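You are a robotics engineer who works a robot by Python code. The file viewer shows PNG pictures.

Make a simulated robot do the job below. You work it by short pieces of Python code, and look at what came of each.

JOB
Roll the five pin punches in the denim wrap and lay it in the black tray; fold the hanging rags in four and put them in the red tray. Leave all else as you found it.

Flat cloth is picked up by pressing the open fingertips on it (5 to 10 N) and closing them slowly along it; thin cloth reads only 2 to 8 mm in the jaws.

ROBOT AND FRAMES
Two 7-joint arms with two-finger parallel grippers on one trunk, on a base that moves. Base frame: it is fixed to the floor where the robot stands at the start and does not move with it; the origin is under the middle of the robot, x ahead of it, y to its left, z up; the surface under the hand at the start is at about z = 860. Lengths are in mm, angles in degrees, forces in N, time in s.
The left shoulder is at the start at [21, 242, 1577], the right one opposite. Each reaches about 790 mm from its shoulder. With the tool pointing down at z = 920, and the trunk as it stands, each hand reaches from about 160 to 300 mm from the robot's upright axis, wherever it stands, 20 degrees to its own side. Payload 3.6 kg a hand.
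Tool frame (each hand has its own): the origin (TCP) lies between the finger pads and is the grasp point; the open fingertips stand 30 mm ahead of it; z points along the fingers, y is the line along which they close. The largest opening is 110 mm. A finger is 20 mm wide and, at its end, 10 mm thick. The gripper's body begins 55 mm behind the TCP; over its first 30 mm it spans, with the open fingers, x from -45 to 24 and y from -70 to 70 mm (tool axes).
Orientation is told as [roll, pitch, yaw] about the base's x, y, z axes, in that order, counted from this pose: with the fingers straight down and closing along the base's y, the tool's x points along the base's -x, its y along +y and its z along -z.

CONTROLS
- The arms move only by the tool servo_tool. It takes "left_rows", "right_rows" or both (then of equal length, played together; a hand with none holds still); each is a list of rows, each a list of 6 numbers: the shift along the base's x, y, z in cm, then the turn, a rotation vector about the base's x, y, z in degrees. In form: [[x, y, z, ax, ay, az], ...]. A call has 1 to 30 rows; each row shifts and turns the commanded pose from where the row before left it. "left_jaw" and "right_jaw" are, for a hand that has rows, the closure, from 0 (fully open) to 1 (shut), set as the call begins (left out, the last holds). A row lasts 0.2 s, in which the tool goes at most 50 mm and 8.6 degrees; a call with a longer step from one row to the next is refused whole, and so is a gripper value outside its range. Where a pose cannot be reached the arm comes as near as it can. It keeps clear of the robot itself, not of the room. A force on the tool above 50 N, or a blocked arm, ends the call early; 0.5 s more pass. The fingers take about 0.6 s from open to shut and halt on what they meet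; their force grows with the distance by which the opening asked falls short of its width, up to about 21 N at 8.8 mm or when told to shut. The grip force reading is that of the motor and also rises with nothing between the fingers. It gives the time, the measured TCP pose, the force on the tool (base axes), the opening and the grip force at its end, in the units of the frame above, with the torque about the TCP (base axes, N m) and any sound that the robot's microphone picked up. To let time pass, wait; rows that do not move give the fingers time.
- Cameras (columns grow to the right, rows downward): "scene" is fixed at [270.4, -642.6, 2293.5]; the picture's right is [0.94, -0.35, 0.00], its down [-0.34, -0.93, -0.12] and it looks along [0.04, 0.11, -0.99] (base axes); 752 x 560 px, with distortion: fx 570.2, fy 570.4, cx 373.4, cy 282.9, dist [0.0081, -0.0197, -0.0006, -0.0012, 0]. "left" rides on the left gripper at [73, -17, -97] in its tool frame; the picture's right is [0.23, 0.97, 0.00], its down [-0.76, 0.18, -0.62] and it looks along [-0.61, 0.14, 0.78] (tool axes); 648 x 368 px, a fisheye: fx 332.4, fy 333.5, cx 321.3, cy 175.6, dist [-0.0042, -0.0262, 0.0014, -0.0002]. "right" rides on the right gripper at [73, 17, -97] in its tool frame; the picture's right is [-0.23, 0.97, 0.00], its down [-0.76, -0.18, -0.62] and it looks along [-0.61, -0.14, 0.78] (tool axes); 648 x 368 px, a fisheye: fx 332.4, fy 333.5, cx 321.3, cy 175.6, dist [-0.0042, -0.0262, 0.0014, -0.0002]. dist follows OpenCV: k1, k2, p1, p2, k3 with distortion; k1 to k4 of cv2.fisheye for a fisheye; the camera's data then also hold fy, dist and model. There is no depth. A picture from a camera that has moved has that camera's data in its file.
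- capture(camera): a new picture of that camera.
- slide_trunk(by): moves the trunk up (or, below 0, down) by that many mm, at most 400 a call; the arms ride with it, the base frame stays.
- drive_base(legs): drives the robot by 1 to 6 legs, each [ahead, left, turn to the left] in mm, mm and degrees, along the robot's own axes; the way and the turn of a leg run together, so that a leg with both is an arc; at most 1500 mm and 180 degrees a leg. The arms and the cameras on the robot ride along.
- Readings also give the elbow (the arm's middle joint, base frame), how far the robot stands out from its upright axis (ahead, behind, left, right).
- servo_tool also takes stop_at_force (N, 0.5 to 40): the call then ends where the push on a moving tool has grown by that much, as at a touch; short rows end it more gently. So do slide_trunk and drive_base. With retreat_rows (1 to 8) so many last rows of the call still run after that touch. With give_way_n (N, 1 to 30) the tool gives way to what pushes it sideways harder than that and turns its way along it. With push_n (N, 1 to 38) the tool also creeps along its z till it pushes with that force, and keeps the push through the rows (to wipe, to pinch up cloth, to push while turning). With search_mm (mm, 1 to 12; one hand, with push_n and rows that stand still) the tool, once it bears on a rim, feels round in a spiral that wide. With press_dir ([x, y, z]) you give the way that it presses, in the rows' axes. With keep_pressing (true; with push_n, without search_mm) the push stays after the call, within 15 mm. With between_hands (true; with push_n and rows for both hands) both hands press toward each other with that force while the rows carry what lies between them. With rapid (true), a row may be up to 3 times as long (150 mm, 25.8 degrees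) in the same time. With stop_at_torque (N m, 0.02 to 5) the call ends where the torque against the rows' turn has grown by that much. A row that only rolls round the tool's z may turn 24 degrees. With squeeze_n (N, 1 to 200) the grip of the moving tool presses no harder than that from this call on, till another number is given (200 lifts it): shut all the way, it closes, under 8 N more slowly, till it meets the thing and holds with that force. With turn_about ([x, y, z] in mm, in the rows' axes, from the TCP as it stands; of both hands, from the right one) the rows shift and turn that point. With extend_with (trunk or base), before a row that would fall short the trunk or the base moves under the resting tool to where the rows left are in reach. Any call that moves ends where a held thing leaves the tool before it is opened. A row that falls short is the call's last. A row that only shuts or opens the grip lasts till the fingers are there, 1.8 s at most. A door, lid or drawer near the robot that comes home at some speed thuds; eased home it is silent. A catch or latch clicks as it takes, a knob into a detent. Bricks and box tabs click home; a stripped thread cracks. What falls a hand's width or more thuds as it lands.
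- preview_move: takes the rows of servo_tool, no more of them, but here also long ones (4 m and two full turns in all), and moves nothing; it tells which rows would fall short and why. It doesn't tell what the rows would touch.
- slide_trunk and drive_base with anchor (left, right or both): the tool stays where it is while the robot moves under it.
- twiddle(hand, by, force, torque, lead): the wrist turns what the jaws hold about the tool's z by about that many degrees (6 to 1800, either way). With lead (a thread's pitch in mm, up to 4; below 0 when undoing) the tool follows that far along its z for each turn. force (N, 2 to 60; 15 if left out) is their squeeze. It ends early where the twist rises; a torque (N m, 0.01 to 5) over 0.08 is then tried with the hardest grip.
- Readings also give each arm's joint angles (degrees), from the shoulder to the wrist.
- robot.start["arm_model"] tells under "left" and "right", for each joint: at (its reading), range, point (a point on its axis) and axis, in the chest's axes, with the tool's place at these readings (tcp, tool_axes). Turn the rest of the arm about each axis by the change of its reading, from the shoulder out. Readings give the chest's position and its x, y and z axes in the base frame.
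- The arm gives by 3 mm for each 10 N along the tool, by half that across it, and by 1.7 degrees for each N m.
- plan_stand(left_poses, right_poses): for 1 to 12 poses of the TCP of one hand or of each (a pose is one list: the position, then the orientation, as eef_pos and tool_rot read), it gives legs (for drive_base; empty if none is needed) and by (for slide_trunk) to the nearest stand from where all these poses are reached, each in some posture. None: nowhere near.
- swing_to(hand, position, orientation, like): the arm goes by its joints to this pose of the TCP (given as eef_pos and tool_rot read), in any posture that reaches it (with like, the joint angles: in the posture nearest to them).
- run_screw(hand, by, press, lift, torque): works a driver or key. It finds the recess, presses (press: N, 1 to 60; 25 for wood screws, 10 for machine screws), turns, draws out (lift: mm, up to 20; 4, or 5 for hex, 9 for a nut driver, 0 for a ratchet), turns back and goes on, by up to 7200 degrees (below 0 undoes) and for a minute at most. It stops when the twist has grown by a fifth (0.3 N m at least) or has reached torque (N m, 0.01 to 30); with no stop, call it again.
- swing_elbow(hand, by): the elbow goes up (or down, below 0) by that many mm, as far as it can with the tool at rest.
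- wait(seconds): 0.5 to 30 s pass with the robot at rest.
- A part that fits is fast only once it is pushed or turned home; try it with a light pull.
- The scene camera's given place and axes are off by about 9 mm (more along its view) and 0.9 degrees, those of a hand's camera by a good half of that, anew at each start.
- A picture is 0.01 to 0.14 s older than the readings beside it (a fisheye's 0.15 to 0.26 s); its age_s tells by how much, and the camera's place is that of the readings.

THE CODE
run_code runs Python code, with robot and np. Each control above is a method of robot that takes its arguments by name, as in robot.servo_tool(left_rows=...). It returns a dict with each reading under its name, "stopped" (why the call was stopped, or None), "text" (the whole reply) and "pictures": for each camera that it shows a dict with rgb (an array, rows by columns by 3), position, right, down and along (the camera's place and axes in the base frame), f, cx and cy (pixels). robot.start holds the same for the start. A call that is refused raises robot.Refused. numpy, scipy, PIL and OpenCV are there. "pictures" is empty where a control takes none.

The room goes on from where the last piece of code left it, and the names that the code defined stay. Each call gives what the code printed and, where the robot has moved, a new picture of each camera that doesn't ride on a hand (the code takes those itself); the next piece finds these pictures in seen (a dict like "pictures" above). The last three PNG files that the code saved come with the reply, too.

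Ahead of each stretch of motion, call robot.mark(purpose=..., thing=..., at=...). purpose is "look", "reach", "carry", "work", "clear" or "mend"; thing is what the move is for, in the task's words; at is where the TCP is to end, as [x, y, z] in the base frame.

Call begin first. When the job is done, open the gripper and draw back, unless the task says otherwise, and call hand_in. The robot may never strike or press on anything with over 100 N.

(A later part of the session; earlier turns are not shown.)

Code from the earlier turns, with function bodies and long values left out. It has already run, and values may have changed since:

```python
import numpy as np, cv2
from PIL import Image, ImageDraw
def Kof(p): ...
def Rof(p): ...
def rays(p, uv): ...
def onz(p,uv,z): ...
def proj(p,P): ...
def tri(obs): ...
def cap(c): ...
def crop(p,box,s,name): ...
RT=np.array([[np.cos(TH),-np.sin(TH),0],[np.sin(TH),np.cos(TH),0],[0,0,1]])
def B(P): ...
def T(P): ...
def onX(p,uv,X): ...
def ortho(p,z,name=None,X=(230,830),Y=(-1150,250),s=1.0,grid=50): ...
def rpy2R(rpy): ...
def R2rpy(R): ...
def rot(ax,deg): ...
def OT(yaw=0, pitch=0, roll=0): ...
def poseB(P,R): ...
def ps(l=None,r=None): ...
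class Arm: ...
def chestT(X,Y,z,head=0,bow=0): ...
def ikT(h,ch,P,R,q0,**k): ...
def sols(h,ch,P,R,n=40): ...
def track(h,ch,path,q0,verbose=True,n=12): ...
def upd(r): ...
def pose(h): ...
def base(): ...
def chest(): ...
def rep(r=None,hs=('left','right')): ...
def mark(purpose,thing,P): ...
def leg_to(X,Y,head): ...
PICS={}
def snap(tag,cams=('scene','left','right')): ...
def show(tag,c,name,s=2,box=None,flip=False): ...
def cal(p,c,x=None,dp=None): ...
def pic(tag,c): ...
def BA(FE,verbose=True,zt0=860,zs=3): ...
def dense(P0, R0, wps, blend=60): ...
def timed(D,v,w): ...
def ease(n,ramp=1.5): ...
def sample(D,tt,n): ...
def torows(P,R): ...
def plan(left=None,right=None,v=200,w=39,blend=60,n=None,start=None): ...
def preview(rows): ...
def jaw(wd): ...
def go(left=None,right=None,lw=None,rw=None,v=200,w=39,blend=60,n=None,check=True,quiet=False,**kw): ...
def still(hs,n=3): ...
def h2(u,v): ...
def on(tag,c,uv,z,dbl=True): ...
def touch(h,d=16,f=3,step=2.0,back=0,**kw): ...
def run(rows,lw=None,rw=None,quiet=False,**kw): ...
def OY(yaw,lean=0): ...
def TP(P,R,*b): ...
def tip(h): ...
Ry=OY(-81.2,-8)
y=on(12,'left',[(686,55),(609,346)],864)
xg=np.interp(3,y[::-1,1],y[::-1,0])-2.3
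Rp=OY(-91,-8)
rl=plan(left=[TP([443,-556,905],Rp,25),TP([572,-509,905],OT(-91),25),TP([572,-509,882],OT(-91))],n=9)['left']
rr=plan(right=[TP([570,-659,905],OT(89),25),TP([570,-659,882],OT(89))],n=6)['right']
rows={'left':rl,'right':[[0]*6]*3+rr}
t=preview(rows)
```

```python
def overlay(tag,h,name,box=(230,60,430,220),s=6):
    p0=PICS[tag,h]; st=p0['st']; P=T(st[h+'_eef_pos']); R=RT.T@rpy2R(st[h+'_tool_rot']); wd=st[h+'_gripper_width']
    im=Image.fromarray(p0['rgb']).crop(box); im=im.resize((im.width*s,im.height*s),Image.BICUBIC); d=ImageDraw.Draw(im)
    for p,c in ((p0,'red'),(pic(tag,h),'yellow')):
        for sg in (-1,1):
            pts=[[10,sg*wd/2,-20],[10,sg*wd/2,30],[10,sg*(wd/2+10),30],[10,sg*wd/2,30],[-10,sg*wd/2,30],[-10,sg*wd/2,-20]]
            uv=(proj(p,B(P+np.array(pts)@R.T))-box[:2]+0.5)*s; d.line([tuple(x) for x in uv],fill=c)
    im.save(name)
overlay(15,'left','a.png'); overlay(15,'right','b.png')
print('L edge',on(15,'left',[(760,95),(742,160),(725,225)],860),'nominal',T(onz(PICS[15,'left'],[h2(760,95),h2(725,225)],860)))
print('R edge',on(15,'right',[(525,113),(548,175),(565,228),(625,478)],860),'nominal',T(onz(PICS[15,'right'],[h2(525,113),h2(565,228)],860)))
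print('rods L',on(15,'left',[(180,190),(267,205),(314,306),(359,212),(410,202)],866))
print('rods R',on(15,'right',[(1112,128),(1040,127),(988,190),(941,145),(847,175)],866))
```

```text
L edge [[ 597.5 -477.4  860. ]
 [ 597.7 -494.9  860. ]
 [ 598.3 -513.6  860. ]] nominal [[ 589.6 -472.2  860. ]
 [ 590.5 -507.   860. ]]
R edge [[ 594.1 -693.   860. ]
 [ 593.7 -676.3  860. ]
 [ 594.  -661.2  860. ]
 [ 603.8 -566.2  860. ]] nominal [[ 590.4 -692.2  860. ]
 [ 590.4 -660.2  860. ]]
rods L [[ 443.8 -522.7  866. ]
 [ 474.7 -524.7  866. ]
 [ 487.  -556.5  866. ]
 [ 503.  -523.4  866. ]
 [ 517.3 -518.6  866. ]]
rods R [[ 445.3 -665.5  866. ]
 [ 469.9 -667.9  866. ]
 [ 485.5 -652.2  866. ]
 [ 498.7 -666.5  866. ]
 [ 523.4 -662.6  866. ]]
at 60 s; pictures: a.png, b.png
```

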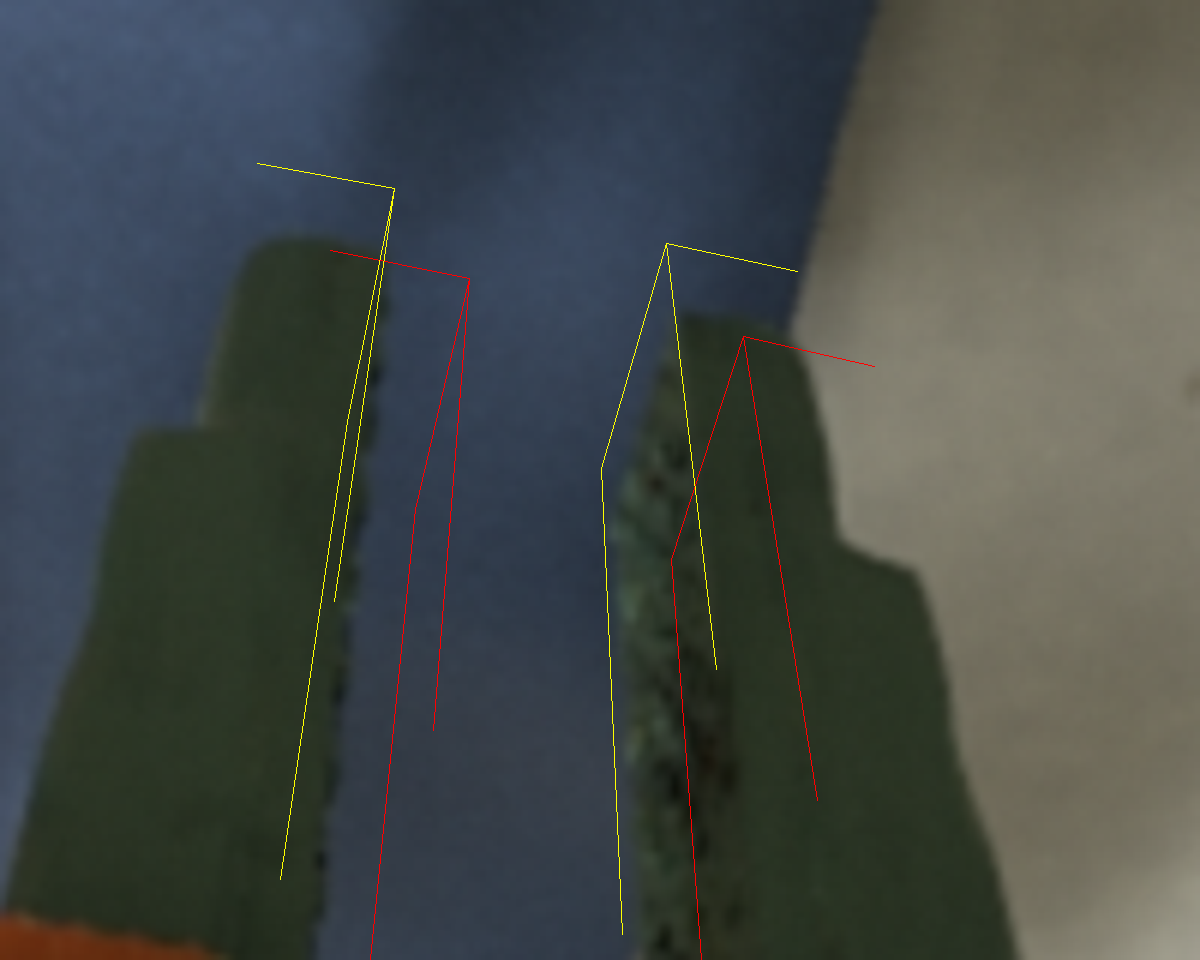

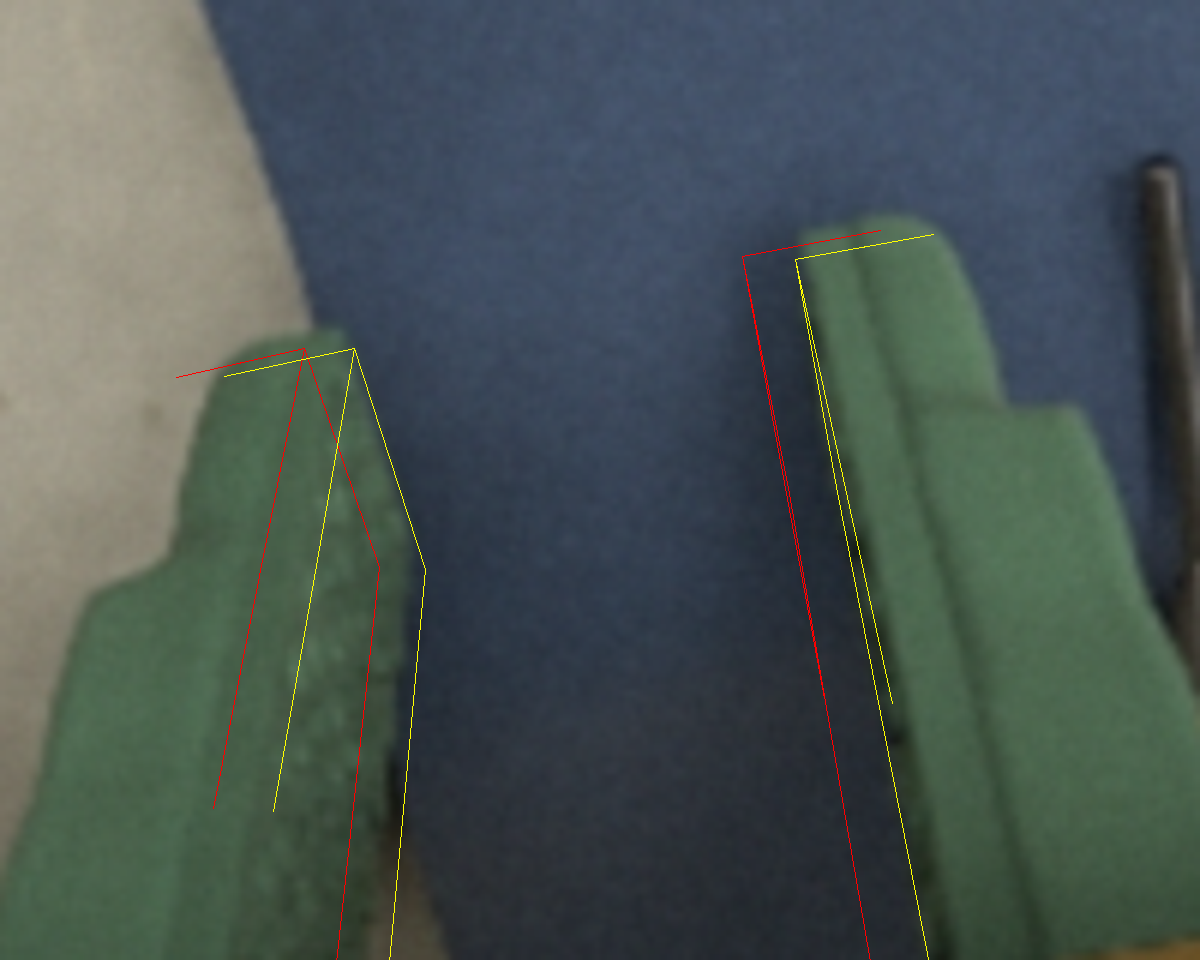

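```python
mark('reach','denim wrap',[572,-509,890])
go(left=[TP([572,-509,862],OT(-91))],right=[TP([570,-659,862.5],OT(89))],lw=32,rw=32,v=60)
mark('work','denim wrap',[558,-509,890])
r=run(still(('left','right'),3),push_n=6)
snap(16,('left','right'))
def rowT(d,rv=(0,0,0)): return [float(x) for x in B(d)/10]+[float(x) for x in B(rv)]
for wd,dx in ((23,-4.5),(14,-4.5),(0,-5)):
    rows={h:[rowT([dx/2,0,0])]*2 for h in('left','right')}
    r=run(rows,lw=wd,rw=wd,push_n=6)
    snap(f'16_{wd}',('left','right'))
show('16_14','left','c.png'); show('16_0','left','a.png'); show('16_0','right','b.png')
```

```text
left: P[ 572.4 -508.7  892.6] z[-0.0, -0.01, -1.0] y[1.0, -0.01, -0.0] w=32.0 gf=0.1 F[ 0.2  0.2 -0.2] q[50, 0, -58, 60, 72, -108, 6] el[421, -263, 1110]
right: P[ 569.6 -658.9  892.5] z[-0.0, 0.0, -1.0] y[-1.0, 0.02, 0.0] w=32.3 gf=0.0 F[-0.1  0.1 -0.1] q[38, -10, -6, 61, 135, 119, 46] el[281, -639, 1078]
t 60.8 base [  99.9 -397.6  -15.1] chest [ 118.1 -405.3 1314.8]
left: P[ 572.3 -508.9  889.2] z[-0.0, -0.01, -1.0] y[1.0, -0.01, -0.0] w=32.3 gf=0.0 F[-0.7  1.8  7.8] q[50, 0, -58, 59, 72, -107, 5] el[420, -264, 1110]
right: P[ 570.  -659.2  889.9] z[0.0, -0.0, -1.0] y[-1.0, 0.02, -0.0] w=32.0 gf=0.0 F[ 0.5 -0.4  6.8] q[38, -10, -6, 60, 135, 118, 46] el[281, -638, 1079]
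t 61.7 base [ 100.  -397.5  -15.1] chest [ 116.9 -404.6 1315.1]
left: P[ 568.6 -509.6  889.4] z[0.0, -0.01, -1.0] y[1.0, -0.01, 0.0] w=22.4 gf=0.0 F[1.  0.1 4.7] q[49, 0, -58, 60, 72, -108, 6] el[419, -261, 1107]
right: P[ 565.8 -658.8  889.7] z[0.01, -0.0, -1.0] y[-1.0, 0.02, -0.01] w=22.1 gf=0.1 F[1.6 0.1 4.9] q[37, -10, -6, 62, 134, 119, 46] el[276, -638, 1074]
t 62.5 base [ 100.  -397.6  -15.1] chest [ 117.5 -405.  1314.8]
left: P[ 563.6 -509.4  889.3] z[0.0, -0.0, -1.0] y[1.0, -0.02, 0.0] w=12.5 gf=0.2 F[ 2.2 -0.3  7.1] q[48, 0, -58, 61, 72, -108, 7] el[418, -261, 1105]
right: P[ 562.1 -658.7  889.9] z[0.0, 0.0, -1.0] y[-1.0, 0.02, -0.0] w=12.5 gf=1.1 F[1.5 0.6 6.6] q[36, -10, -6, 64, 134, 120, 45] el[273, -637, 1072]
t 63.3 base [ 100.  -397.6  -15.1] chest [ 117.1 -404.7 1314.9]
left: P[ 558.4 -509.5  889.4] z[0.01, -0.01, -1.0] y[1.0, -0.02, 0.01] w=4.6 gf=3.0 F[ 1.6 -0.   6.5] q[48, 1, -58, 63, 72, -109, 8] el[416, -257, 1102]
right: P[ 556.8 -658.6  889.7] z[-0.0, -0.01, -1.0] y[-1.0, 0.02, 0.0] w=8.2 gf=11.5 F[1.6 0.5 6.8] q[35, -10, -7, 66, 133, 121, 45] el[268, -637, 1068]
t 64.1 base [  99.9 -397.6  -15.1] chest [ 117.3 -404.7 1314.9]
at 64 s; pictures: scene, c.png, a.png, b.png
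```

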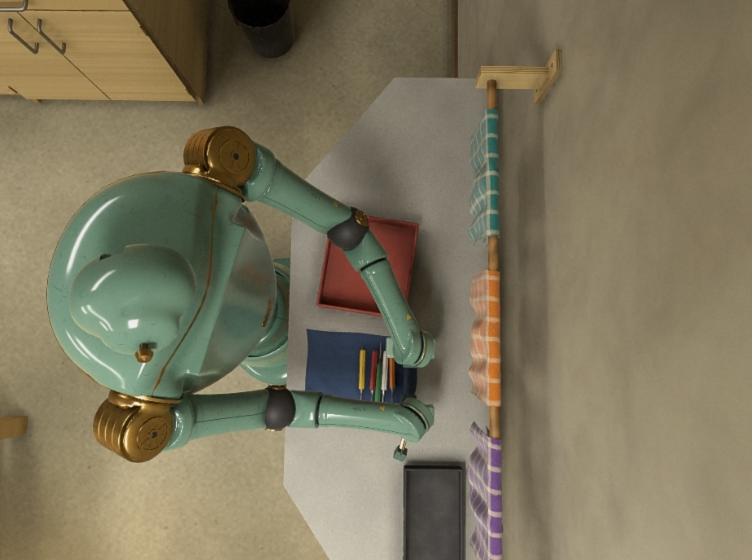

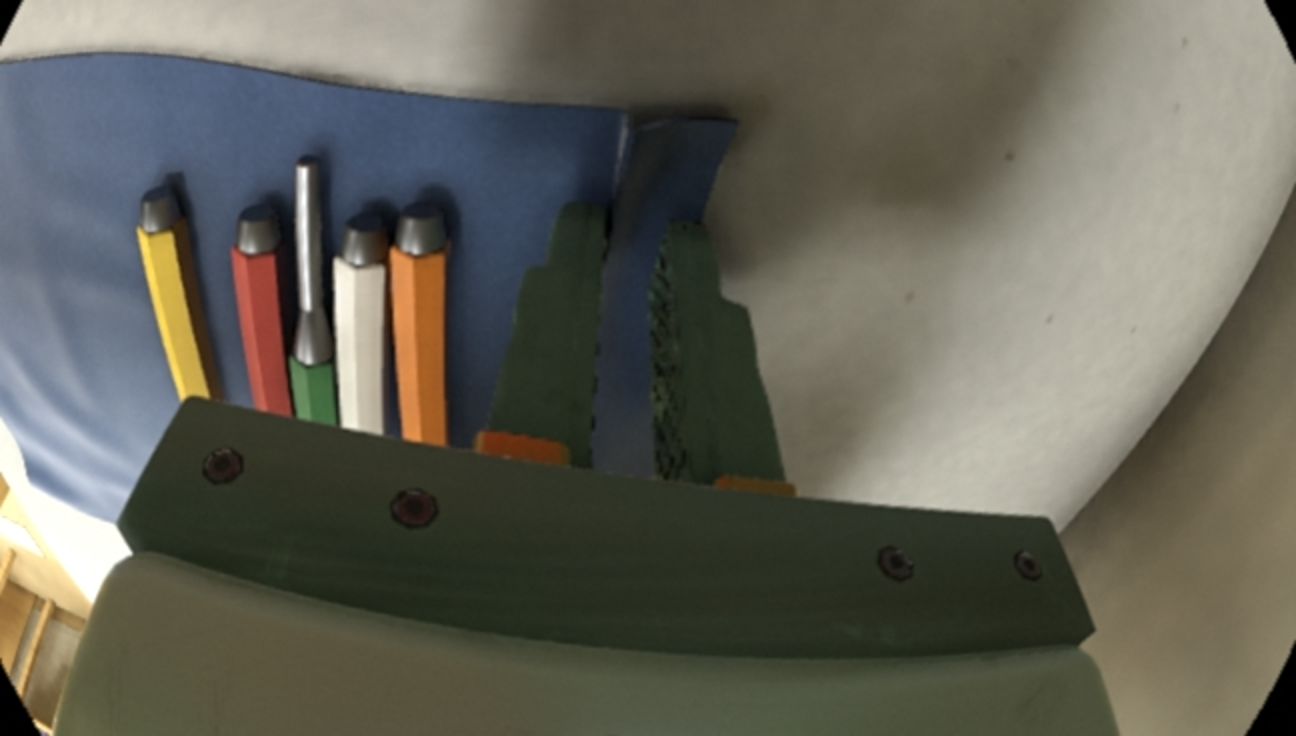

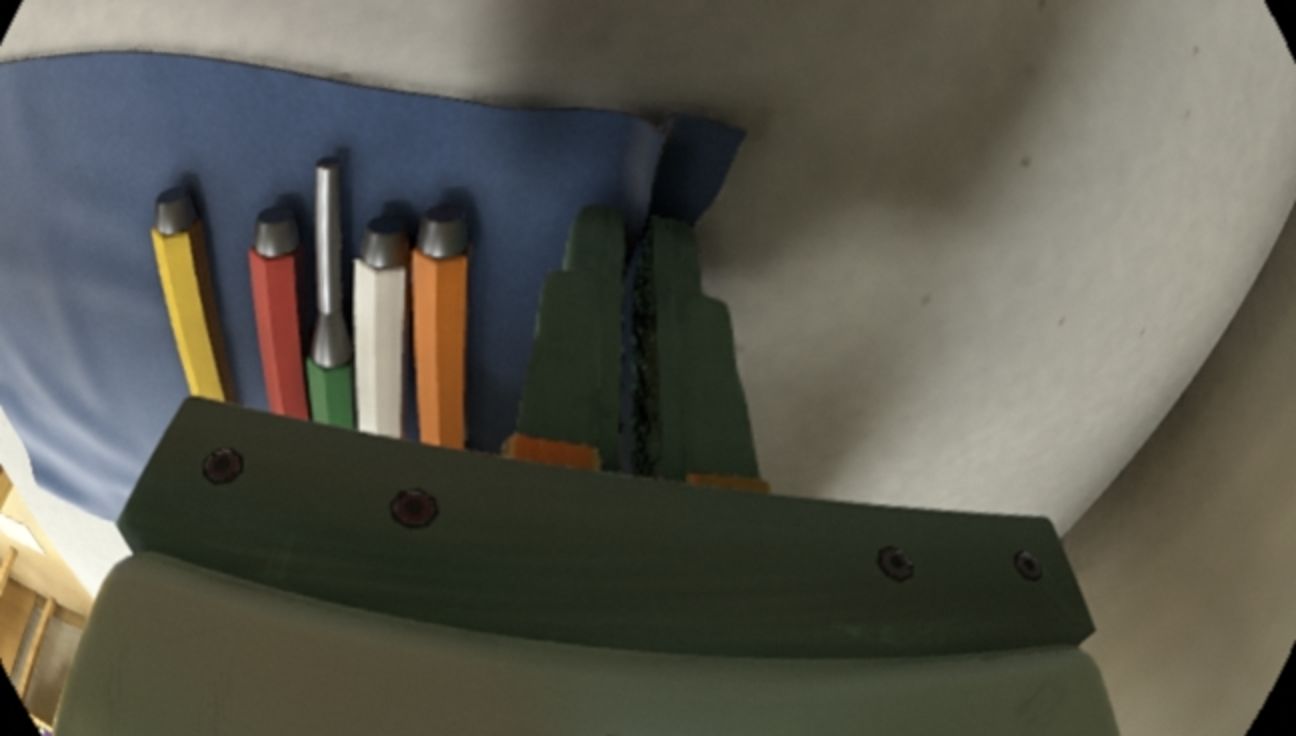

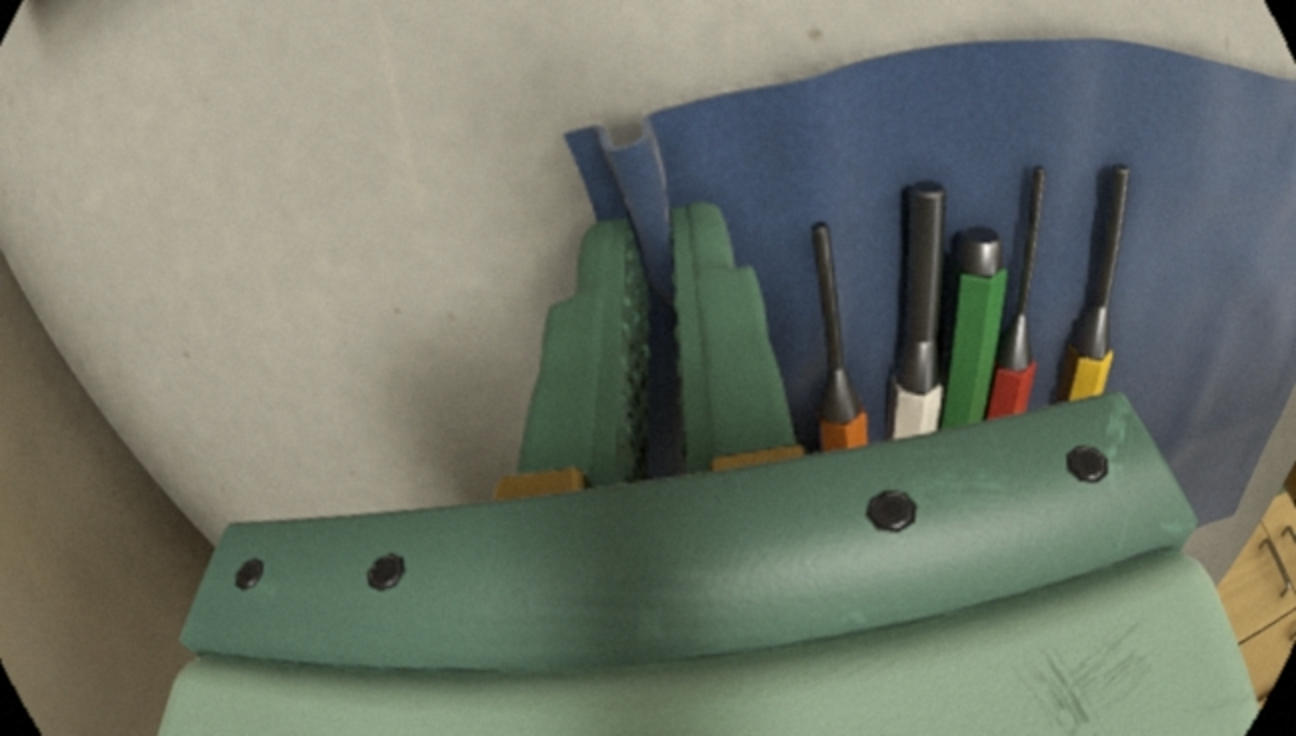

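```python
r=upd(robot.capture(camera='left')); rep(r)
snap(17,('left','right'))
def zoom(tag,c,name,box,s=6,gain=1.0,gamma=1.0):
    a=PICS[tag,c]['rgb'].astype(float)/255; a=np.clip(a*gain,0,1)**gamma
    im=Image.fromarray((a*255).astype(np.uint8)).crop(box); im.resize((int(im.width*s),int(im.height*s)),Image.BICUBIC).save(name)
zoom(17,'left','a.png',(230,30,430,250),5,1.5,0.7); zoom(17,'right','b.png',(230,30,430,250),5,1.3,0.7)
```

```text
left: P[ 558.4 -509.5  889.4] z[0.01, -0.01, -1.0] y[1.0, -0.02, 0.01] w=4.6 gf=3.0 F[ 1.6 -0.   6.5] q[48, 1, -58, 63, 72, -109, 8] el[416, -257, 1102]
right: P[ 556.8 -658.6  889.7] z[-0.0, -0.01, -1.0] y[-1.0, 0.02, 0.0] w=8.2 gf=11.5 F[1.6 0.5 6.8] q[35, -10, -7, 66, 133, 121, 45] el[268, -637, 1068]
t 64.1 base [  99.9 -397.6  -15.1] chest [ 117.3 -404.7 1314.9]
at 64 s; pictures: a.png, b.png
```

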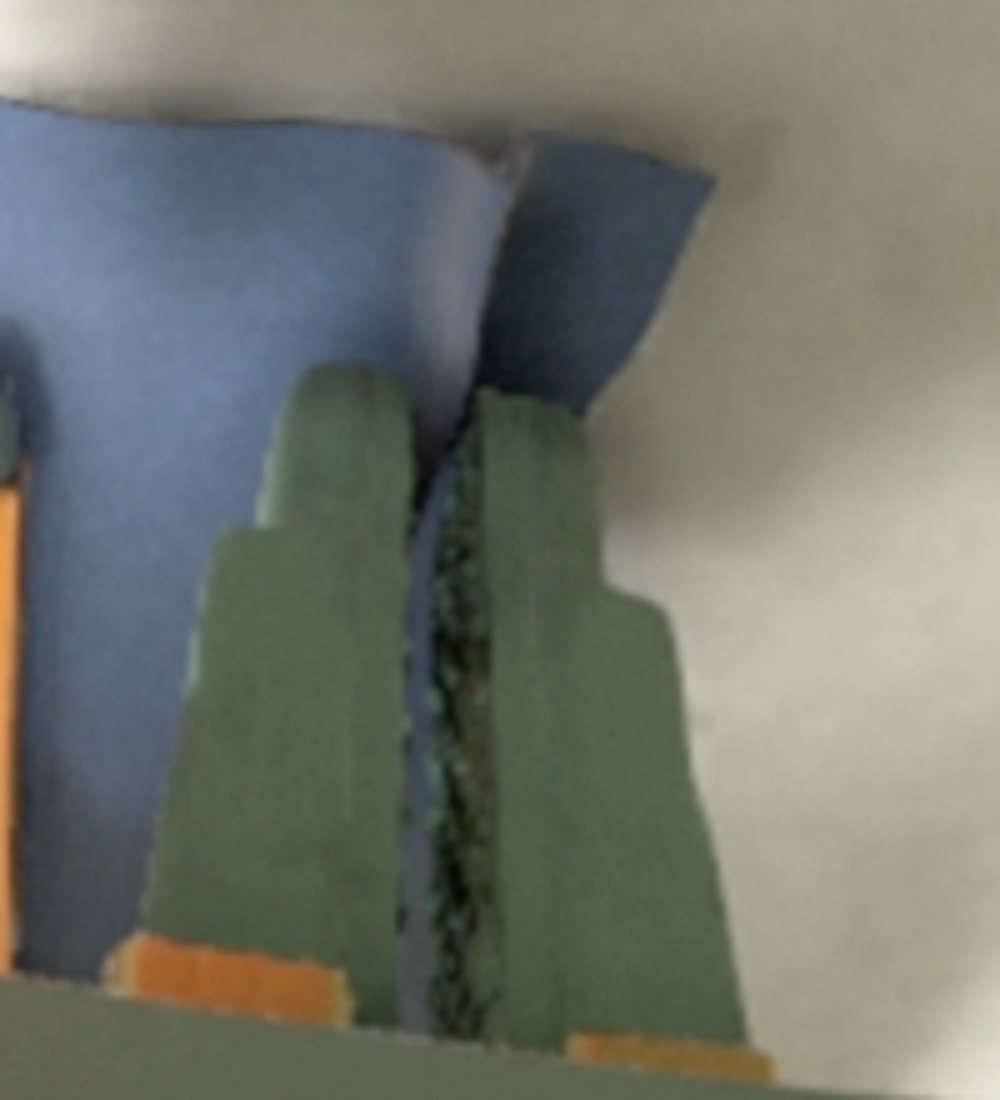

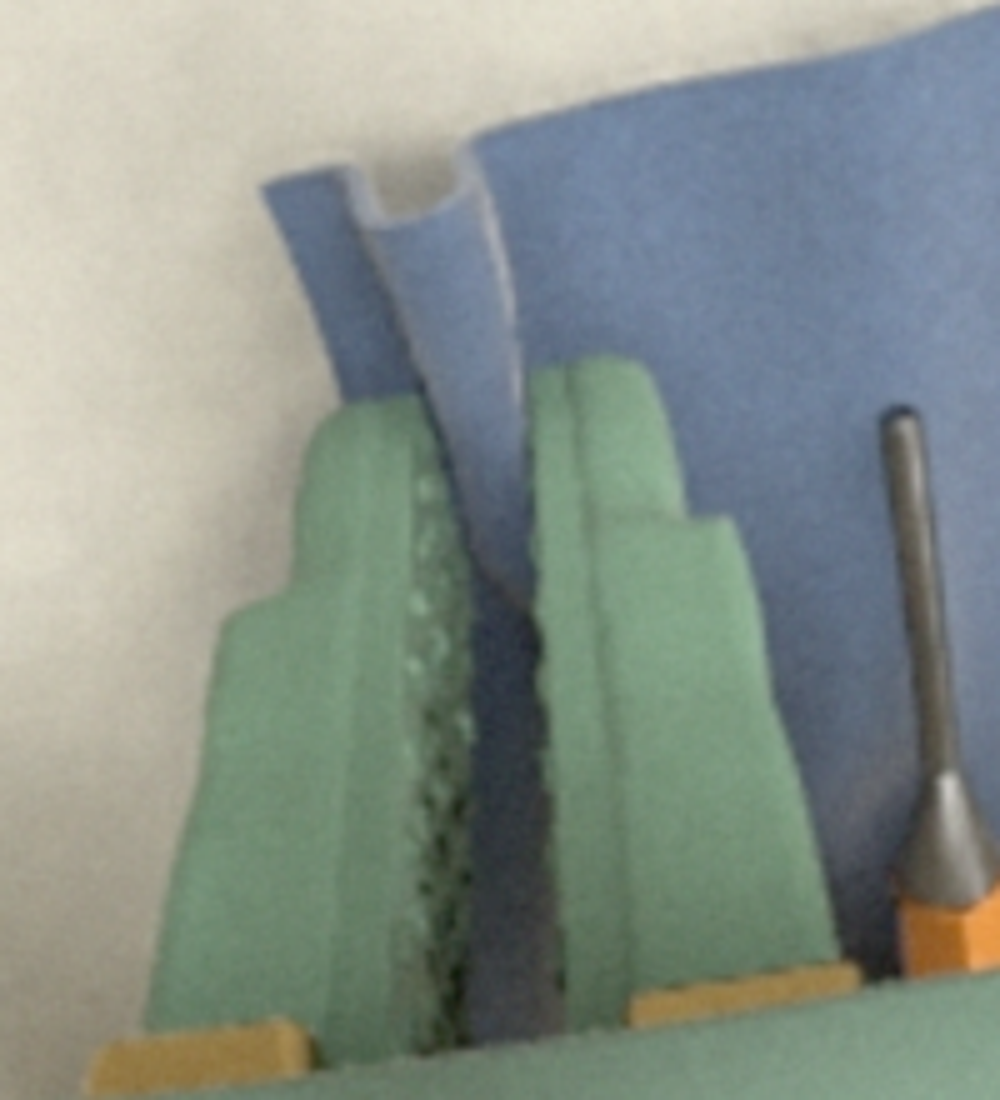

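```python
def OP(h,pitch,yaw=-1.0,lean=0):   # closing across the roll; pitch<0: fingers point away from the robot
    return rot([0,0,1],yaw)@rot([0,1,0],pitch)@OY(-90 if h=='left' else 90,lean)
YL,YR=-509.5,-658.6
def both(wps,dxr=-2):
    return dict(left=[TP([x,YL+(x-557)*-0.017*-1*0,z],OP('left',p),*b) for x,z,p,*b in wps],right=[TP([x+dxr,YR,z+0.5],OP('right',p),*b) for x,z,p,*b in wps])
mark('work','denim wrap',[480,-509,920])
w_=both([(555,872,0),(538,893,-5),(510,902,-10),(482,896,-15)])
rows=plan(**w_,v=60); rows={h:[[0]*6]+x for h,x in rows.items()}
t=preview(rows); print(t)
if 'every' in t:
    r=run(rows)
    snap(18); zoom(18,'left','a.png',(0,0,648,368),2,1.2,0.8); zoom(18,'right','b.png',(0,0,648,368),2,1.2,0.8); zoom(18,'scene','c.png',(290,310,450,440),6,1.2,0.8)
```

```text
every row is in reach
left: P[ 473.9 -509.2  921.4] z[0.25, -0.0, -0.97] y[0.97, -0.01, 0.25] w=2.3 gf=20.8 F[ 0.2 -0.5 -0.6] q[39, 5, -67, 94, 65, -126, 36] el[387, -224, 1067]
right: P[ 471.6 -659.3  922.6] z[0.26, 0.0, -0.97] y[-0.97, 0.02, -0.26] w=8.2 gf=11.1 F[ 0.3  0.6 -0.5] q[11, -6, -9, 107, 133, 125, 41] el[151, -627, 1010]
t 66.8 base [ 100.  -397.6  -15.1] chest [ 118.1 -405.1 1314.7]
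at 67 s; pictures: scene, a.png, b.png, c.png
```

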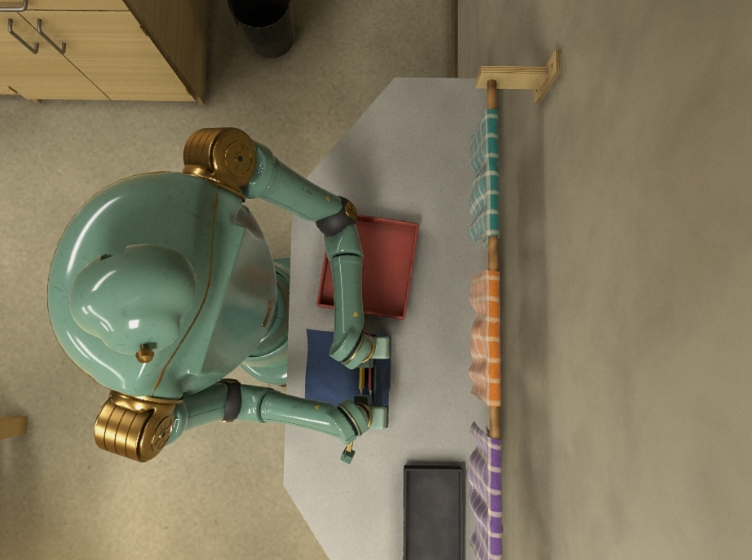

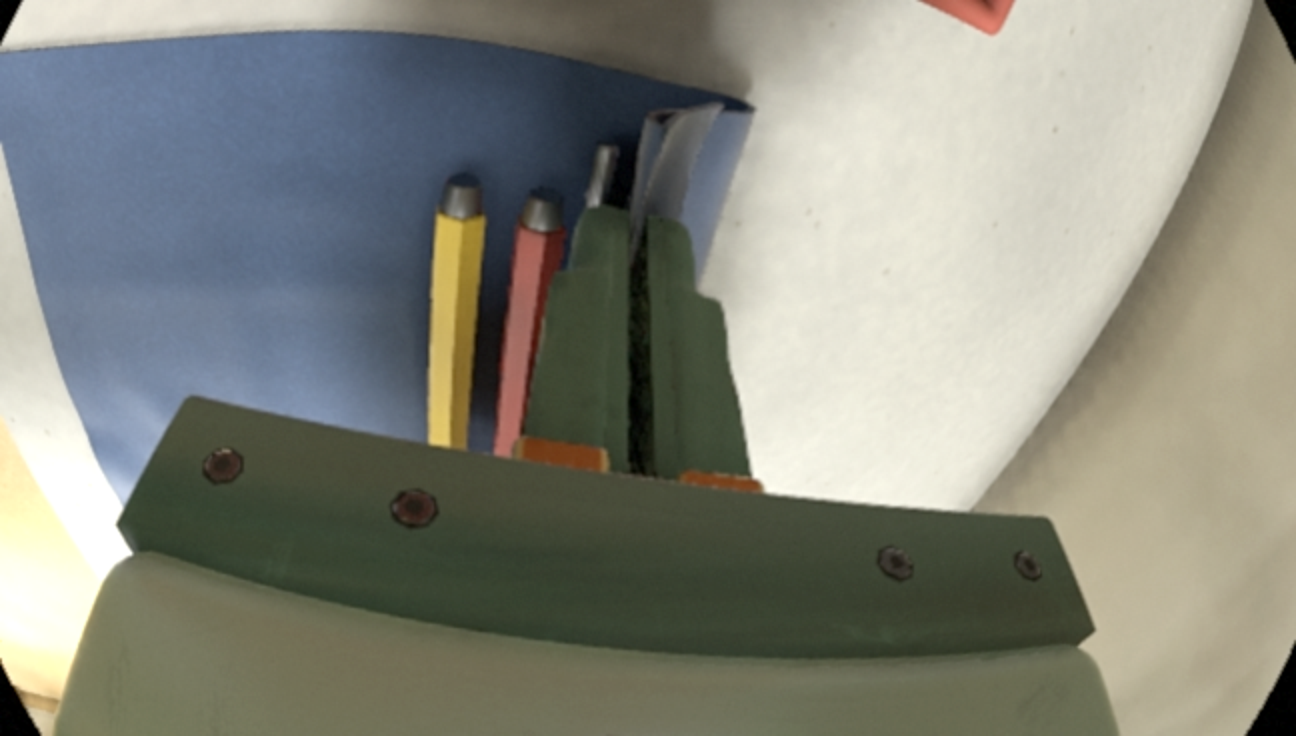

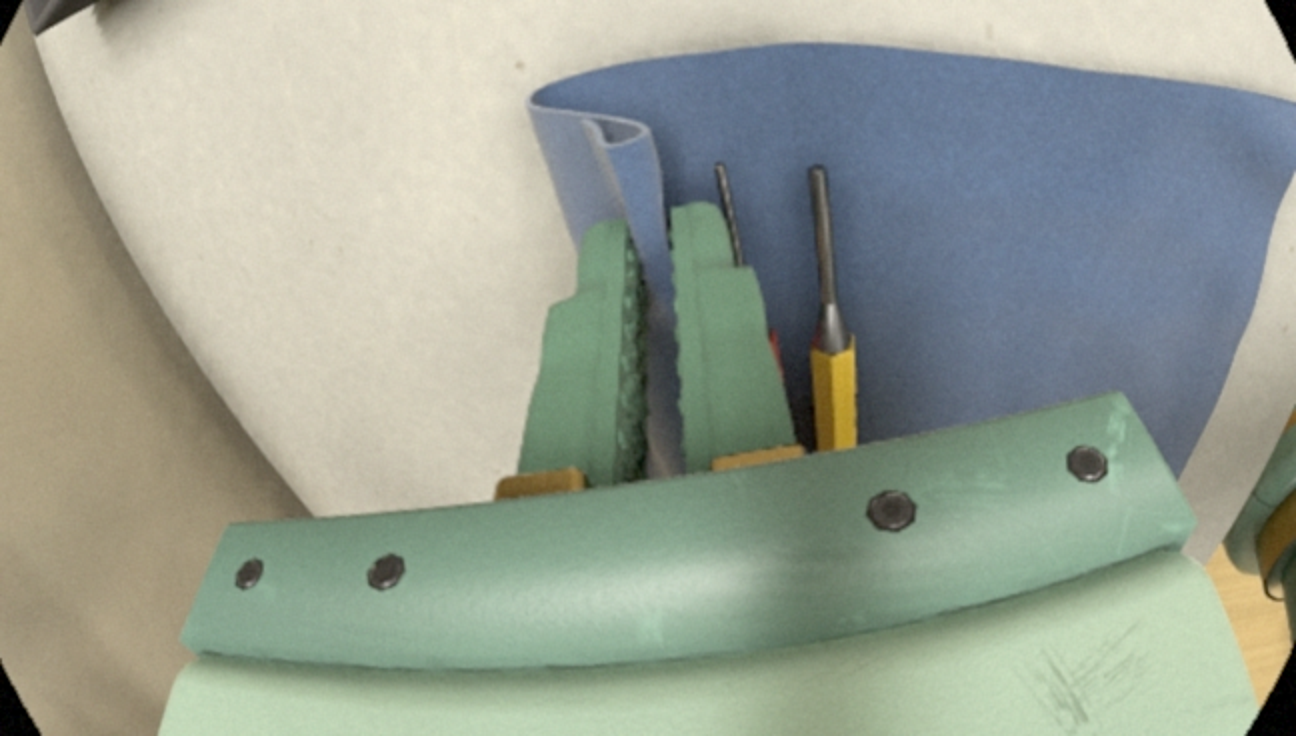

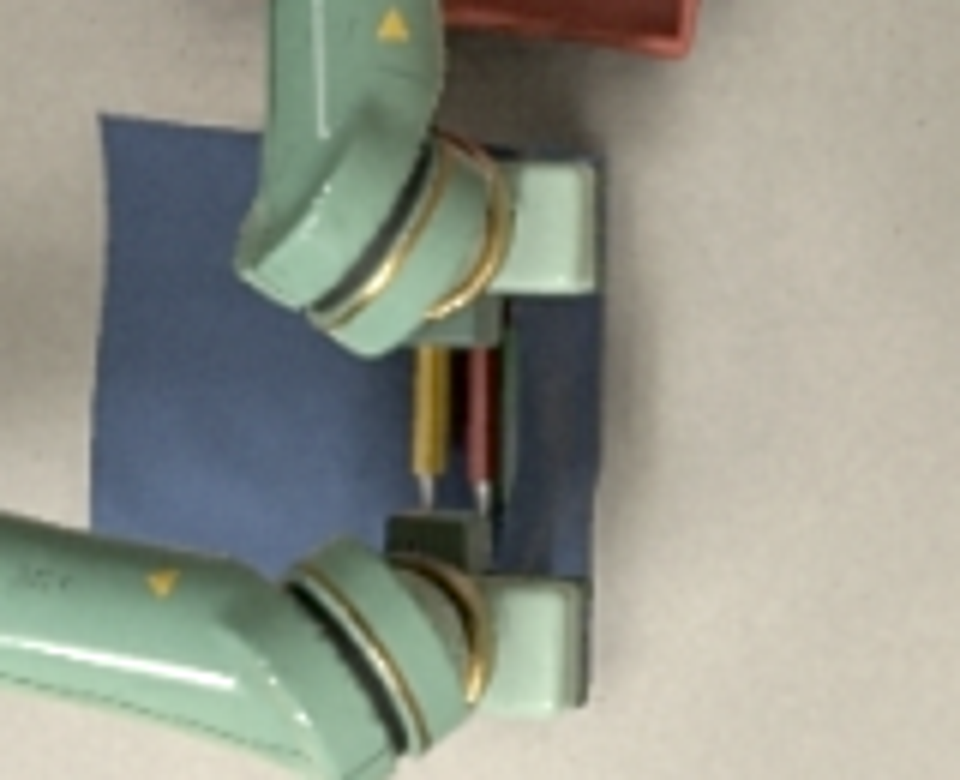

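```python
print('scene',T(onz(pic(18,'scene'),[(290+x/6-0.5,310+y/6-0.5) for x,y in [(432,400),(480,400),(605,400),(100,115),(95,420)]],866)))
print('L',on(18,'left',[(461,215),(541,230),(753,110)],867),'R',on(18,'right',[(818,168),(720,165),(832,350),(529,100)],867))
w_=both([(462,889,-19),(446,883,-22)])
rows=plan(**w_,v=50)
t=preview(rows); print(t)
if 'every' in t:
    r=run(rows)
    snap(19); zoom(19,'left','a.png',(0,0,648,368),2,1.2,0.8); zoom(19,'right','b.png',(0,0,648,368),2,1.2,0.8); zoom(19,'scene','c.png',(290,310,450,440),6,1.2,0.8)
```

```text
scene [[ 443.  -579.2  866. ]
 [ 462.8 -578.9  866. ]
 [ 514.3 -578.3  866. ]
 [ 303.2 -463.8  866. ]
 [ 304.4 -589.1  866. ]]
L [[ 445.7 -521.4  867. ]
 [ 467.  -525.1  867. ]
 [ 516.4 -485.5  867. ]] R [[ 445.1 -665.5  867. ]
 [ 468.6 -668.4  867. ]
 [ 446.6 -609.2  867. ]
 [ 512.5 -693.   867. ]]
every row is in reach
left: P[ 435.1 -509.3  911.4] z[0.38, -0.0, -0.93] y[0.93, -0.02, 0.38] w=2.3 gf=20.8 F[ 0.4 -0.4 -0.5] q[35, 5, -74, 99, 56, -128, 44] el[365, -221, 1052]
right: P[ 432.  -658.4  911.1] z[0.37, -0.01, -0.93] y[-0.93, 0.02, -0.37] w=8.2 gf=11.3 F[ 0.6  0.2 -0.1] q[-1, -4, -9, 117, 141, 111, 47] el[86, -618, 1002]
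t 68.5 base [ 100.  -397.6  -15.1] chest [ 117.9 -405.1 1315.2]
at 69 s; pictures: scene, a.png, b.png, c.png
```

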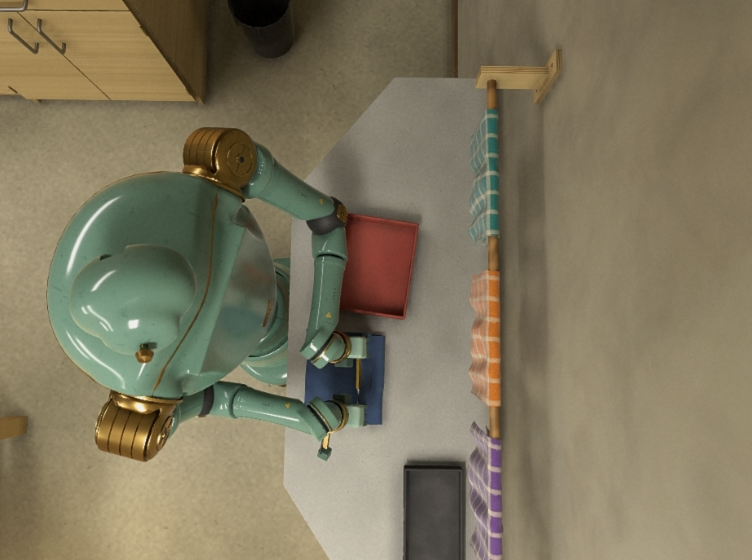

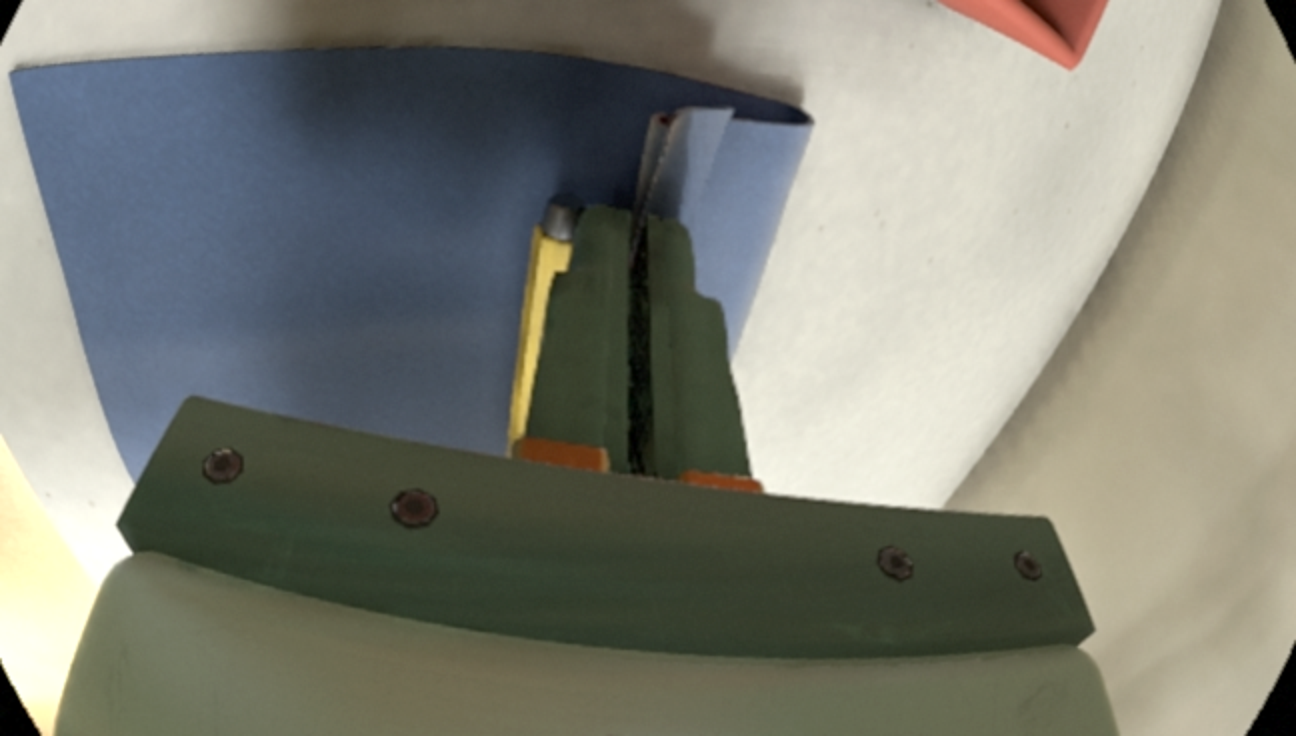

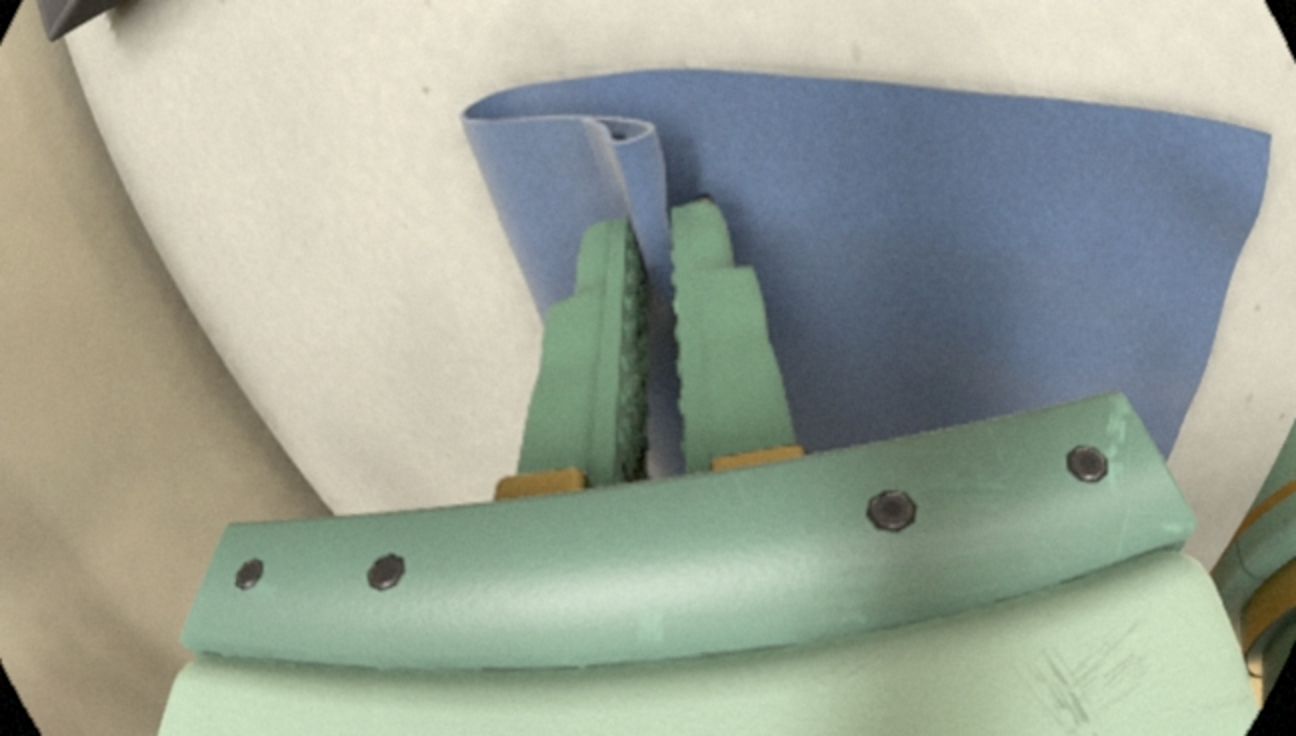

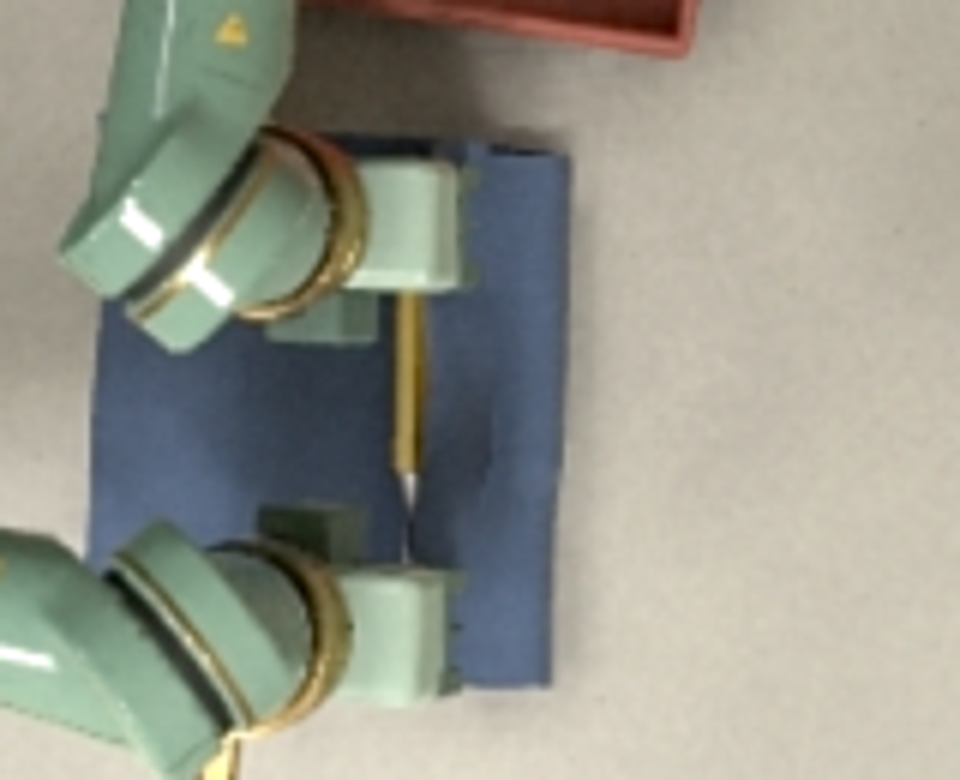

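```python
mark('clear','denim wrap',[420,-509,925])
w_=both([(440,887,-22),(425,905,-15)])
rows=plan(**w_,v=50); rows={h:[[0]*6]+x for h,x in rows.items()}
t=preview(rows); print(t)
if 'every' in t:
    r=run(rows,lw=24,rw=24)
    snap(20); zoom(20,'left','a.png',(0,0,648,368),2,1.2,0.8); zoom(20,'right','b.png',(0,0,648,368),2,1.2,0.8); zoom(20,'scene','c.png',(290,310,450,440),6,1.2,0.8)
```

```text
every row is in reach
left: P[ 417.  -509.5  933.5] z[0.26, -0.01, -0.97] y[0.97, -0.02, 0.26] w=24.1 gf=0.0 F[ 0.2  0.2 -1. ] q[33, 3, -68, 103, 67, -138, 47] el[355, -227, 1047]
right: P[ 415.  -658.6  934.4] z[0.26, -0.01, -0.97] y[-0.97, 0.02, -0.26] w=24.1 gf=0.1 F[ 0.   0.  -0.3] q[3, 2, -13, 120, 133, 132, 42] el[101, -652, 1002]
t 70.4 base [  99.9 -397.6  -15.1] chest [ 117.7 -405.2 1315.2]
at 70 s; pictures: scene, a.png, b.png, c.png
```

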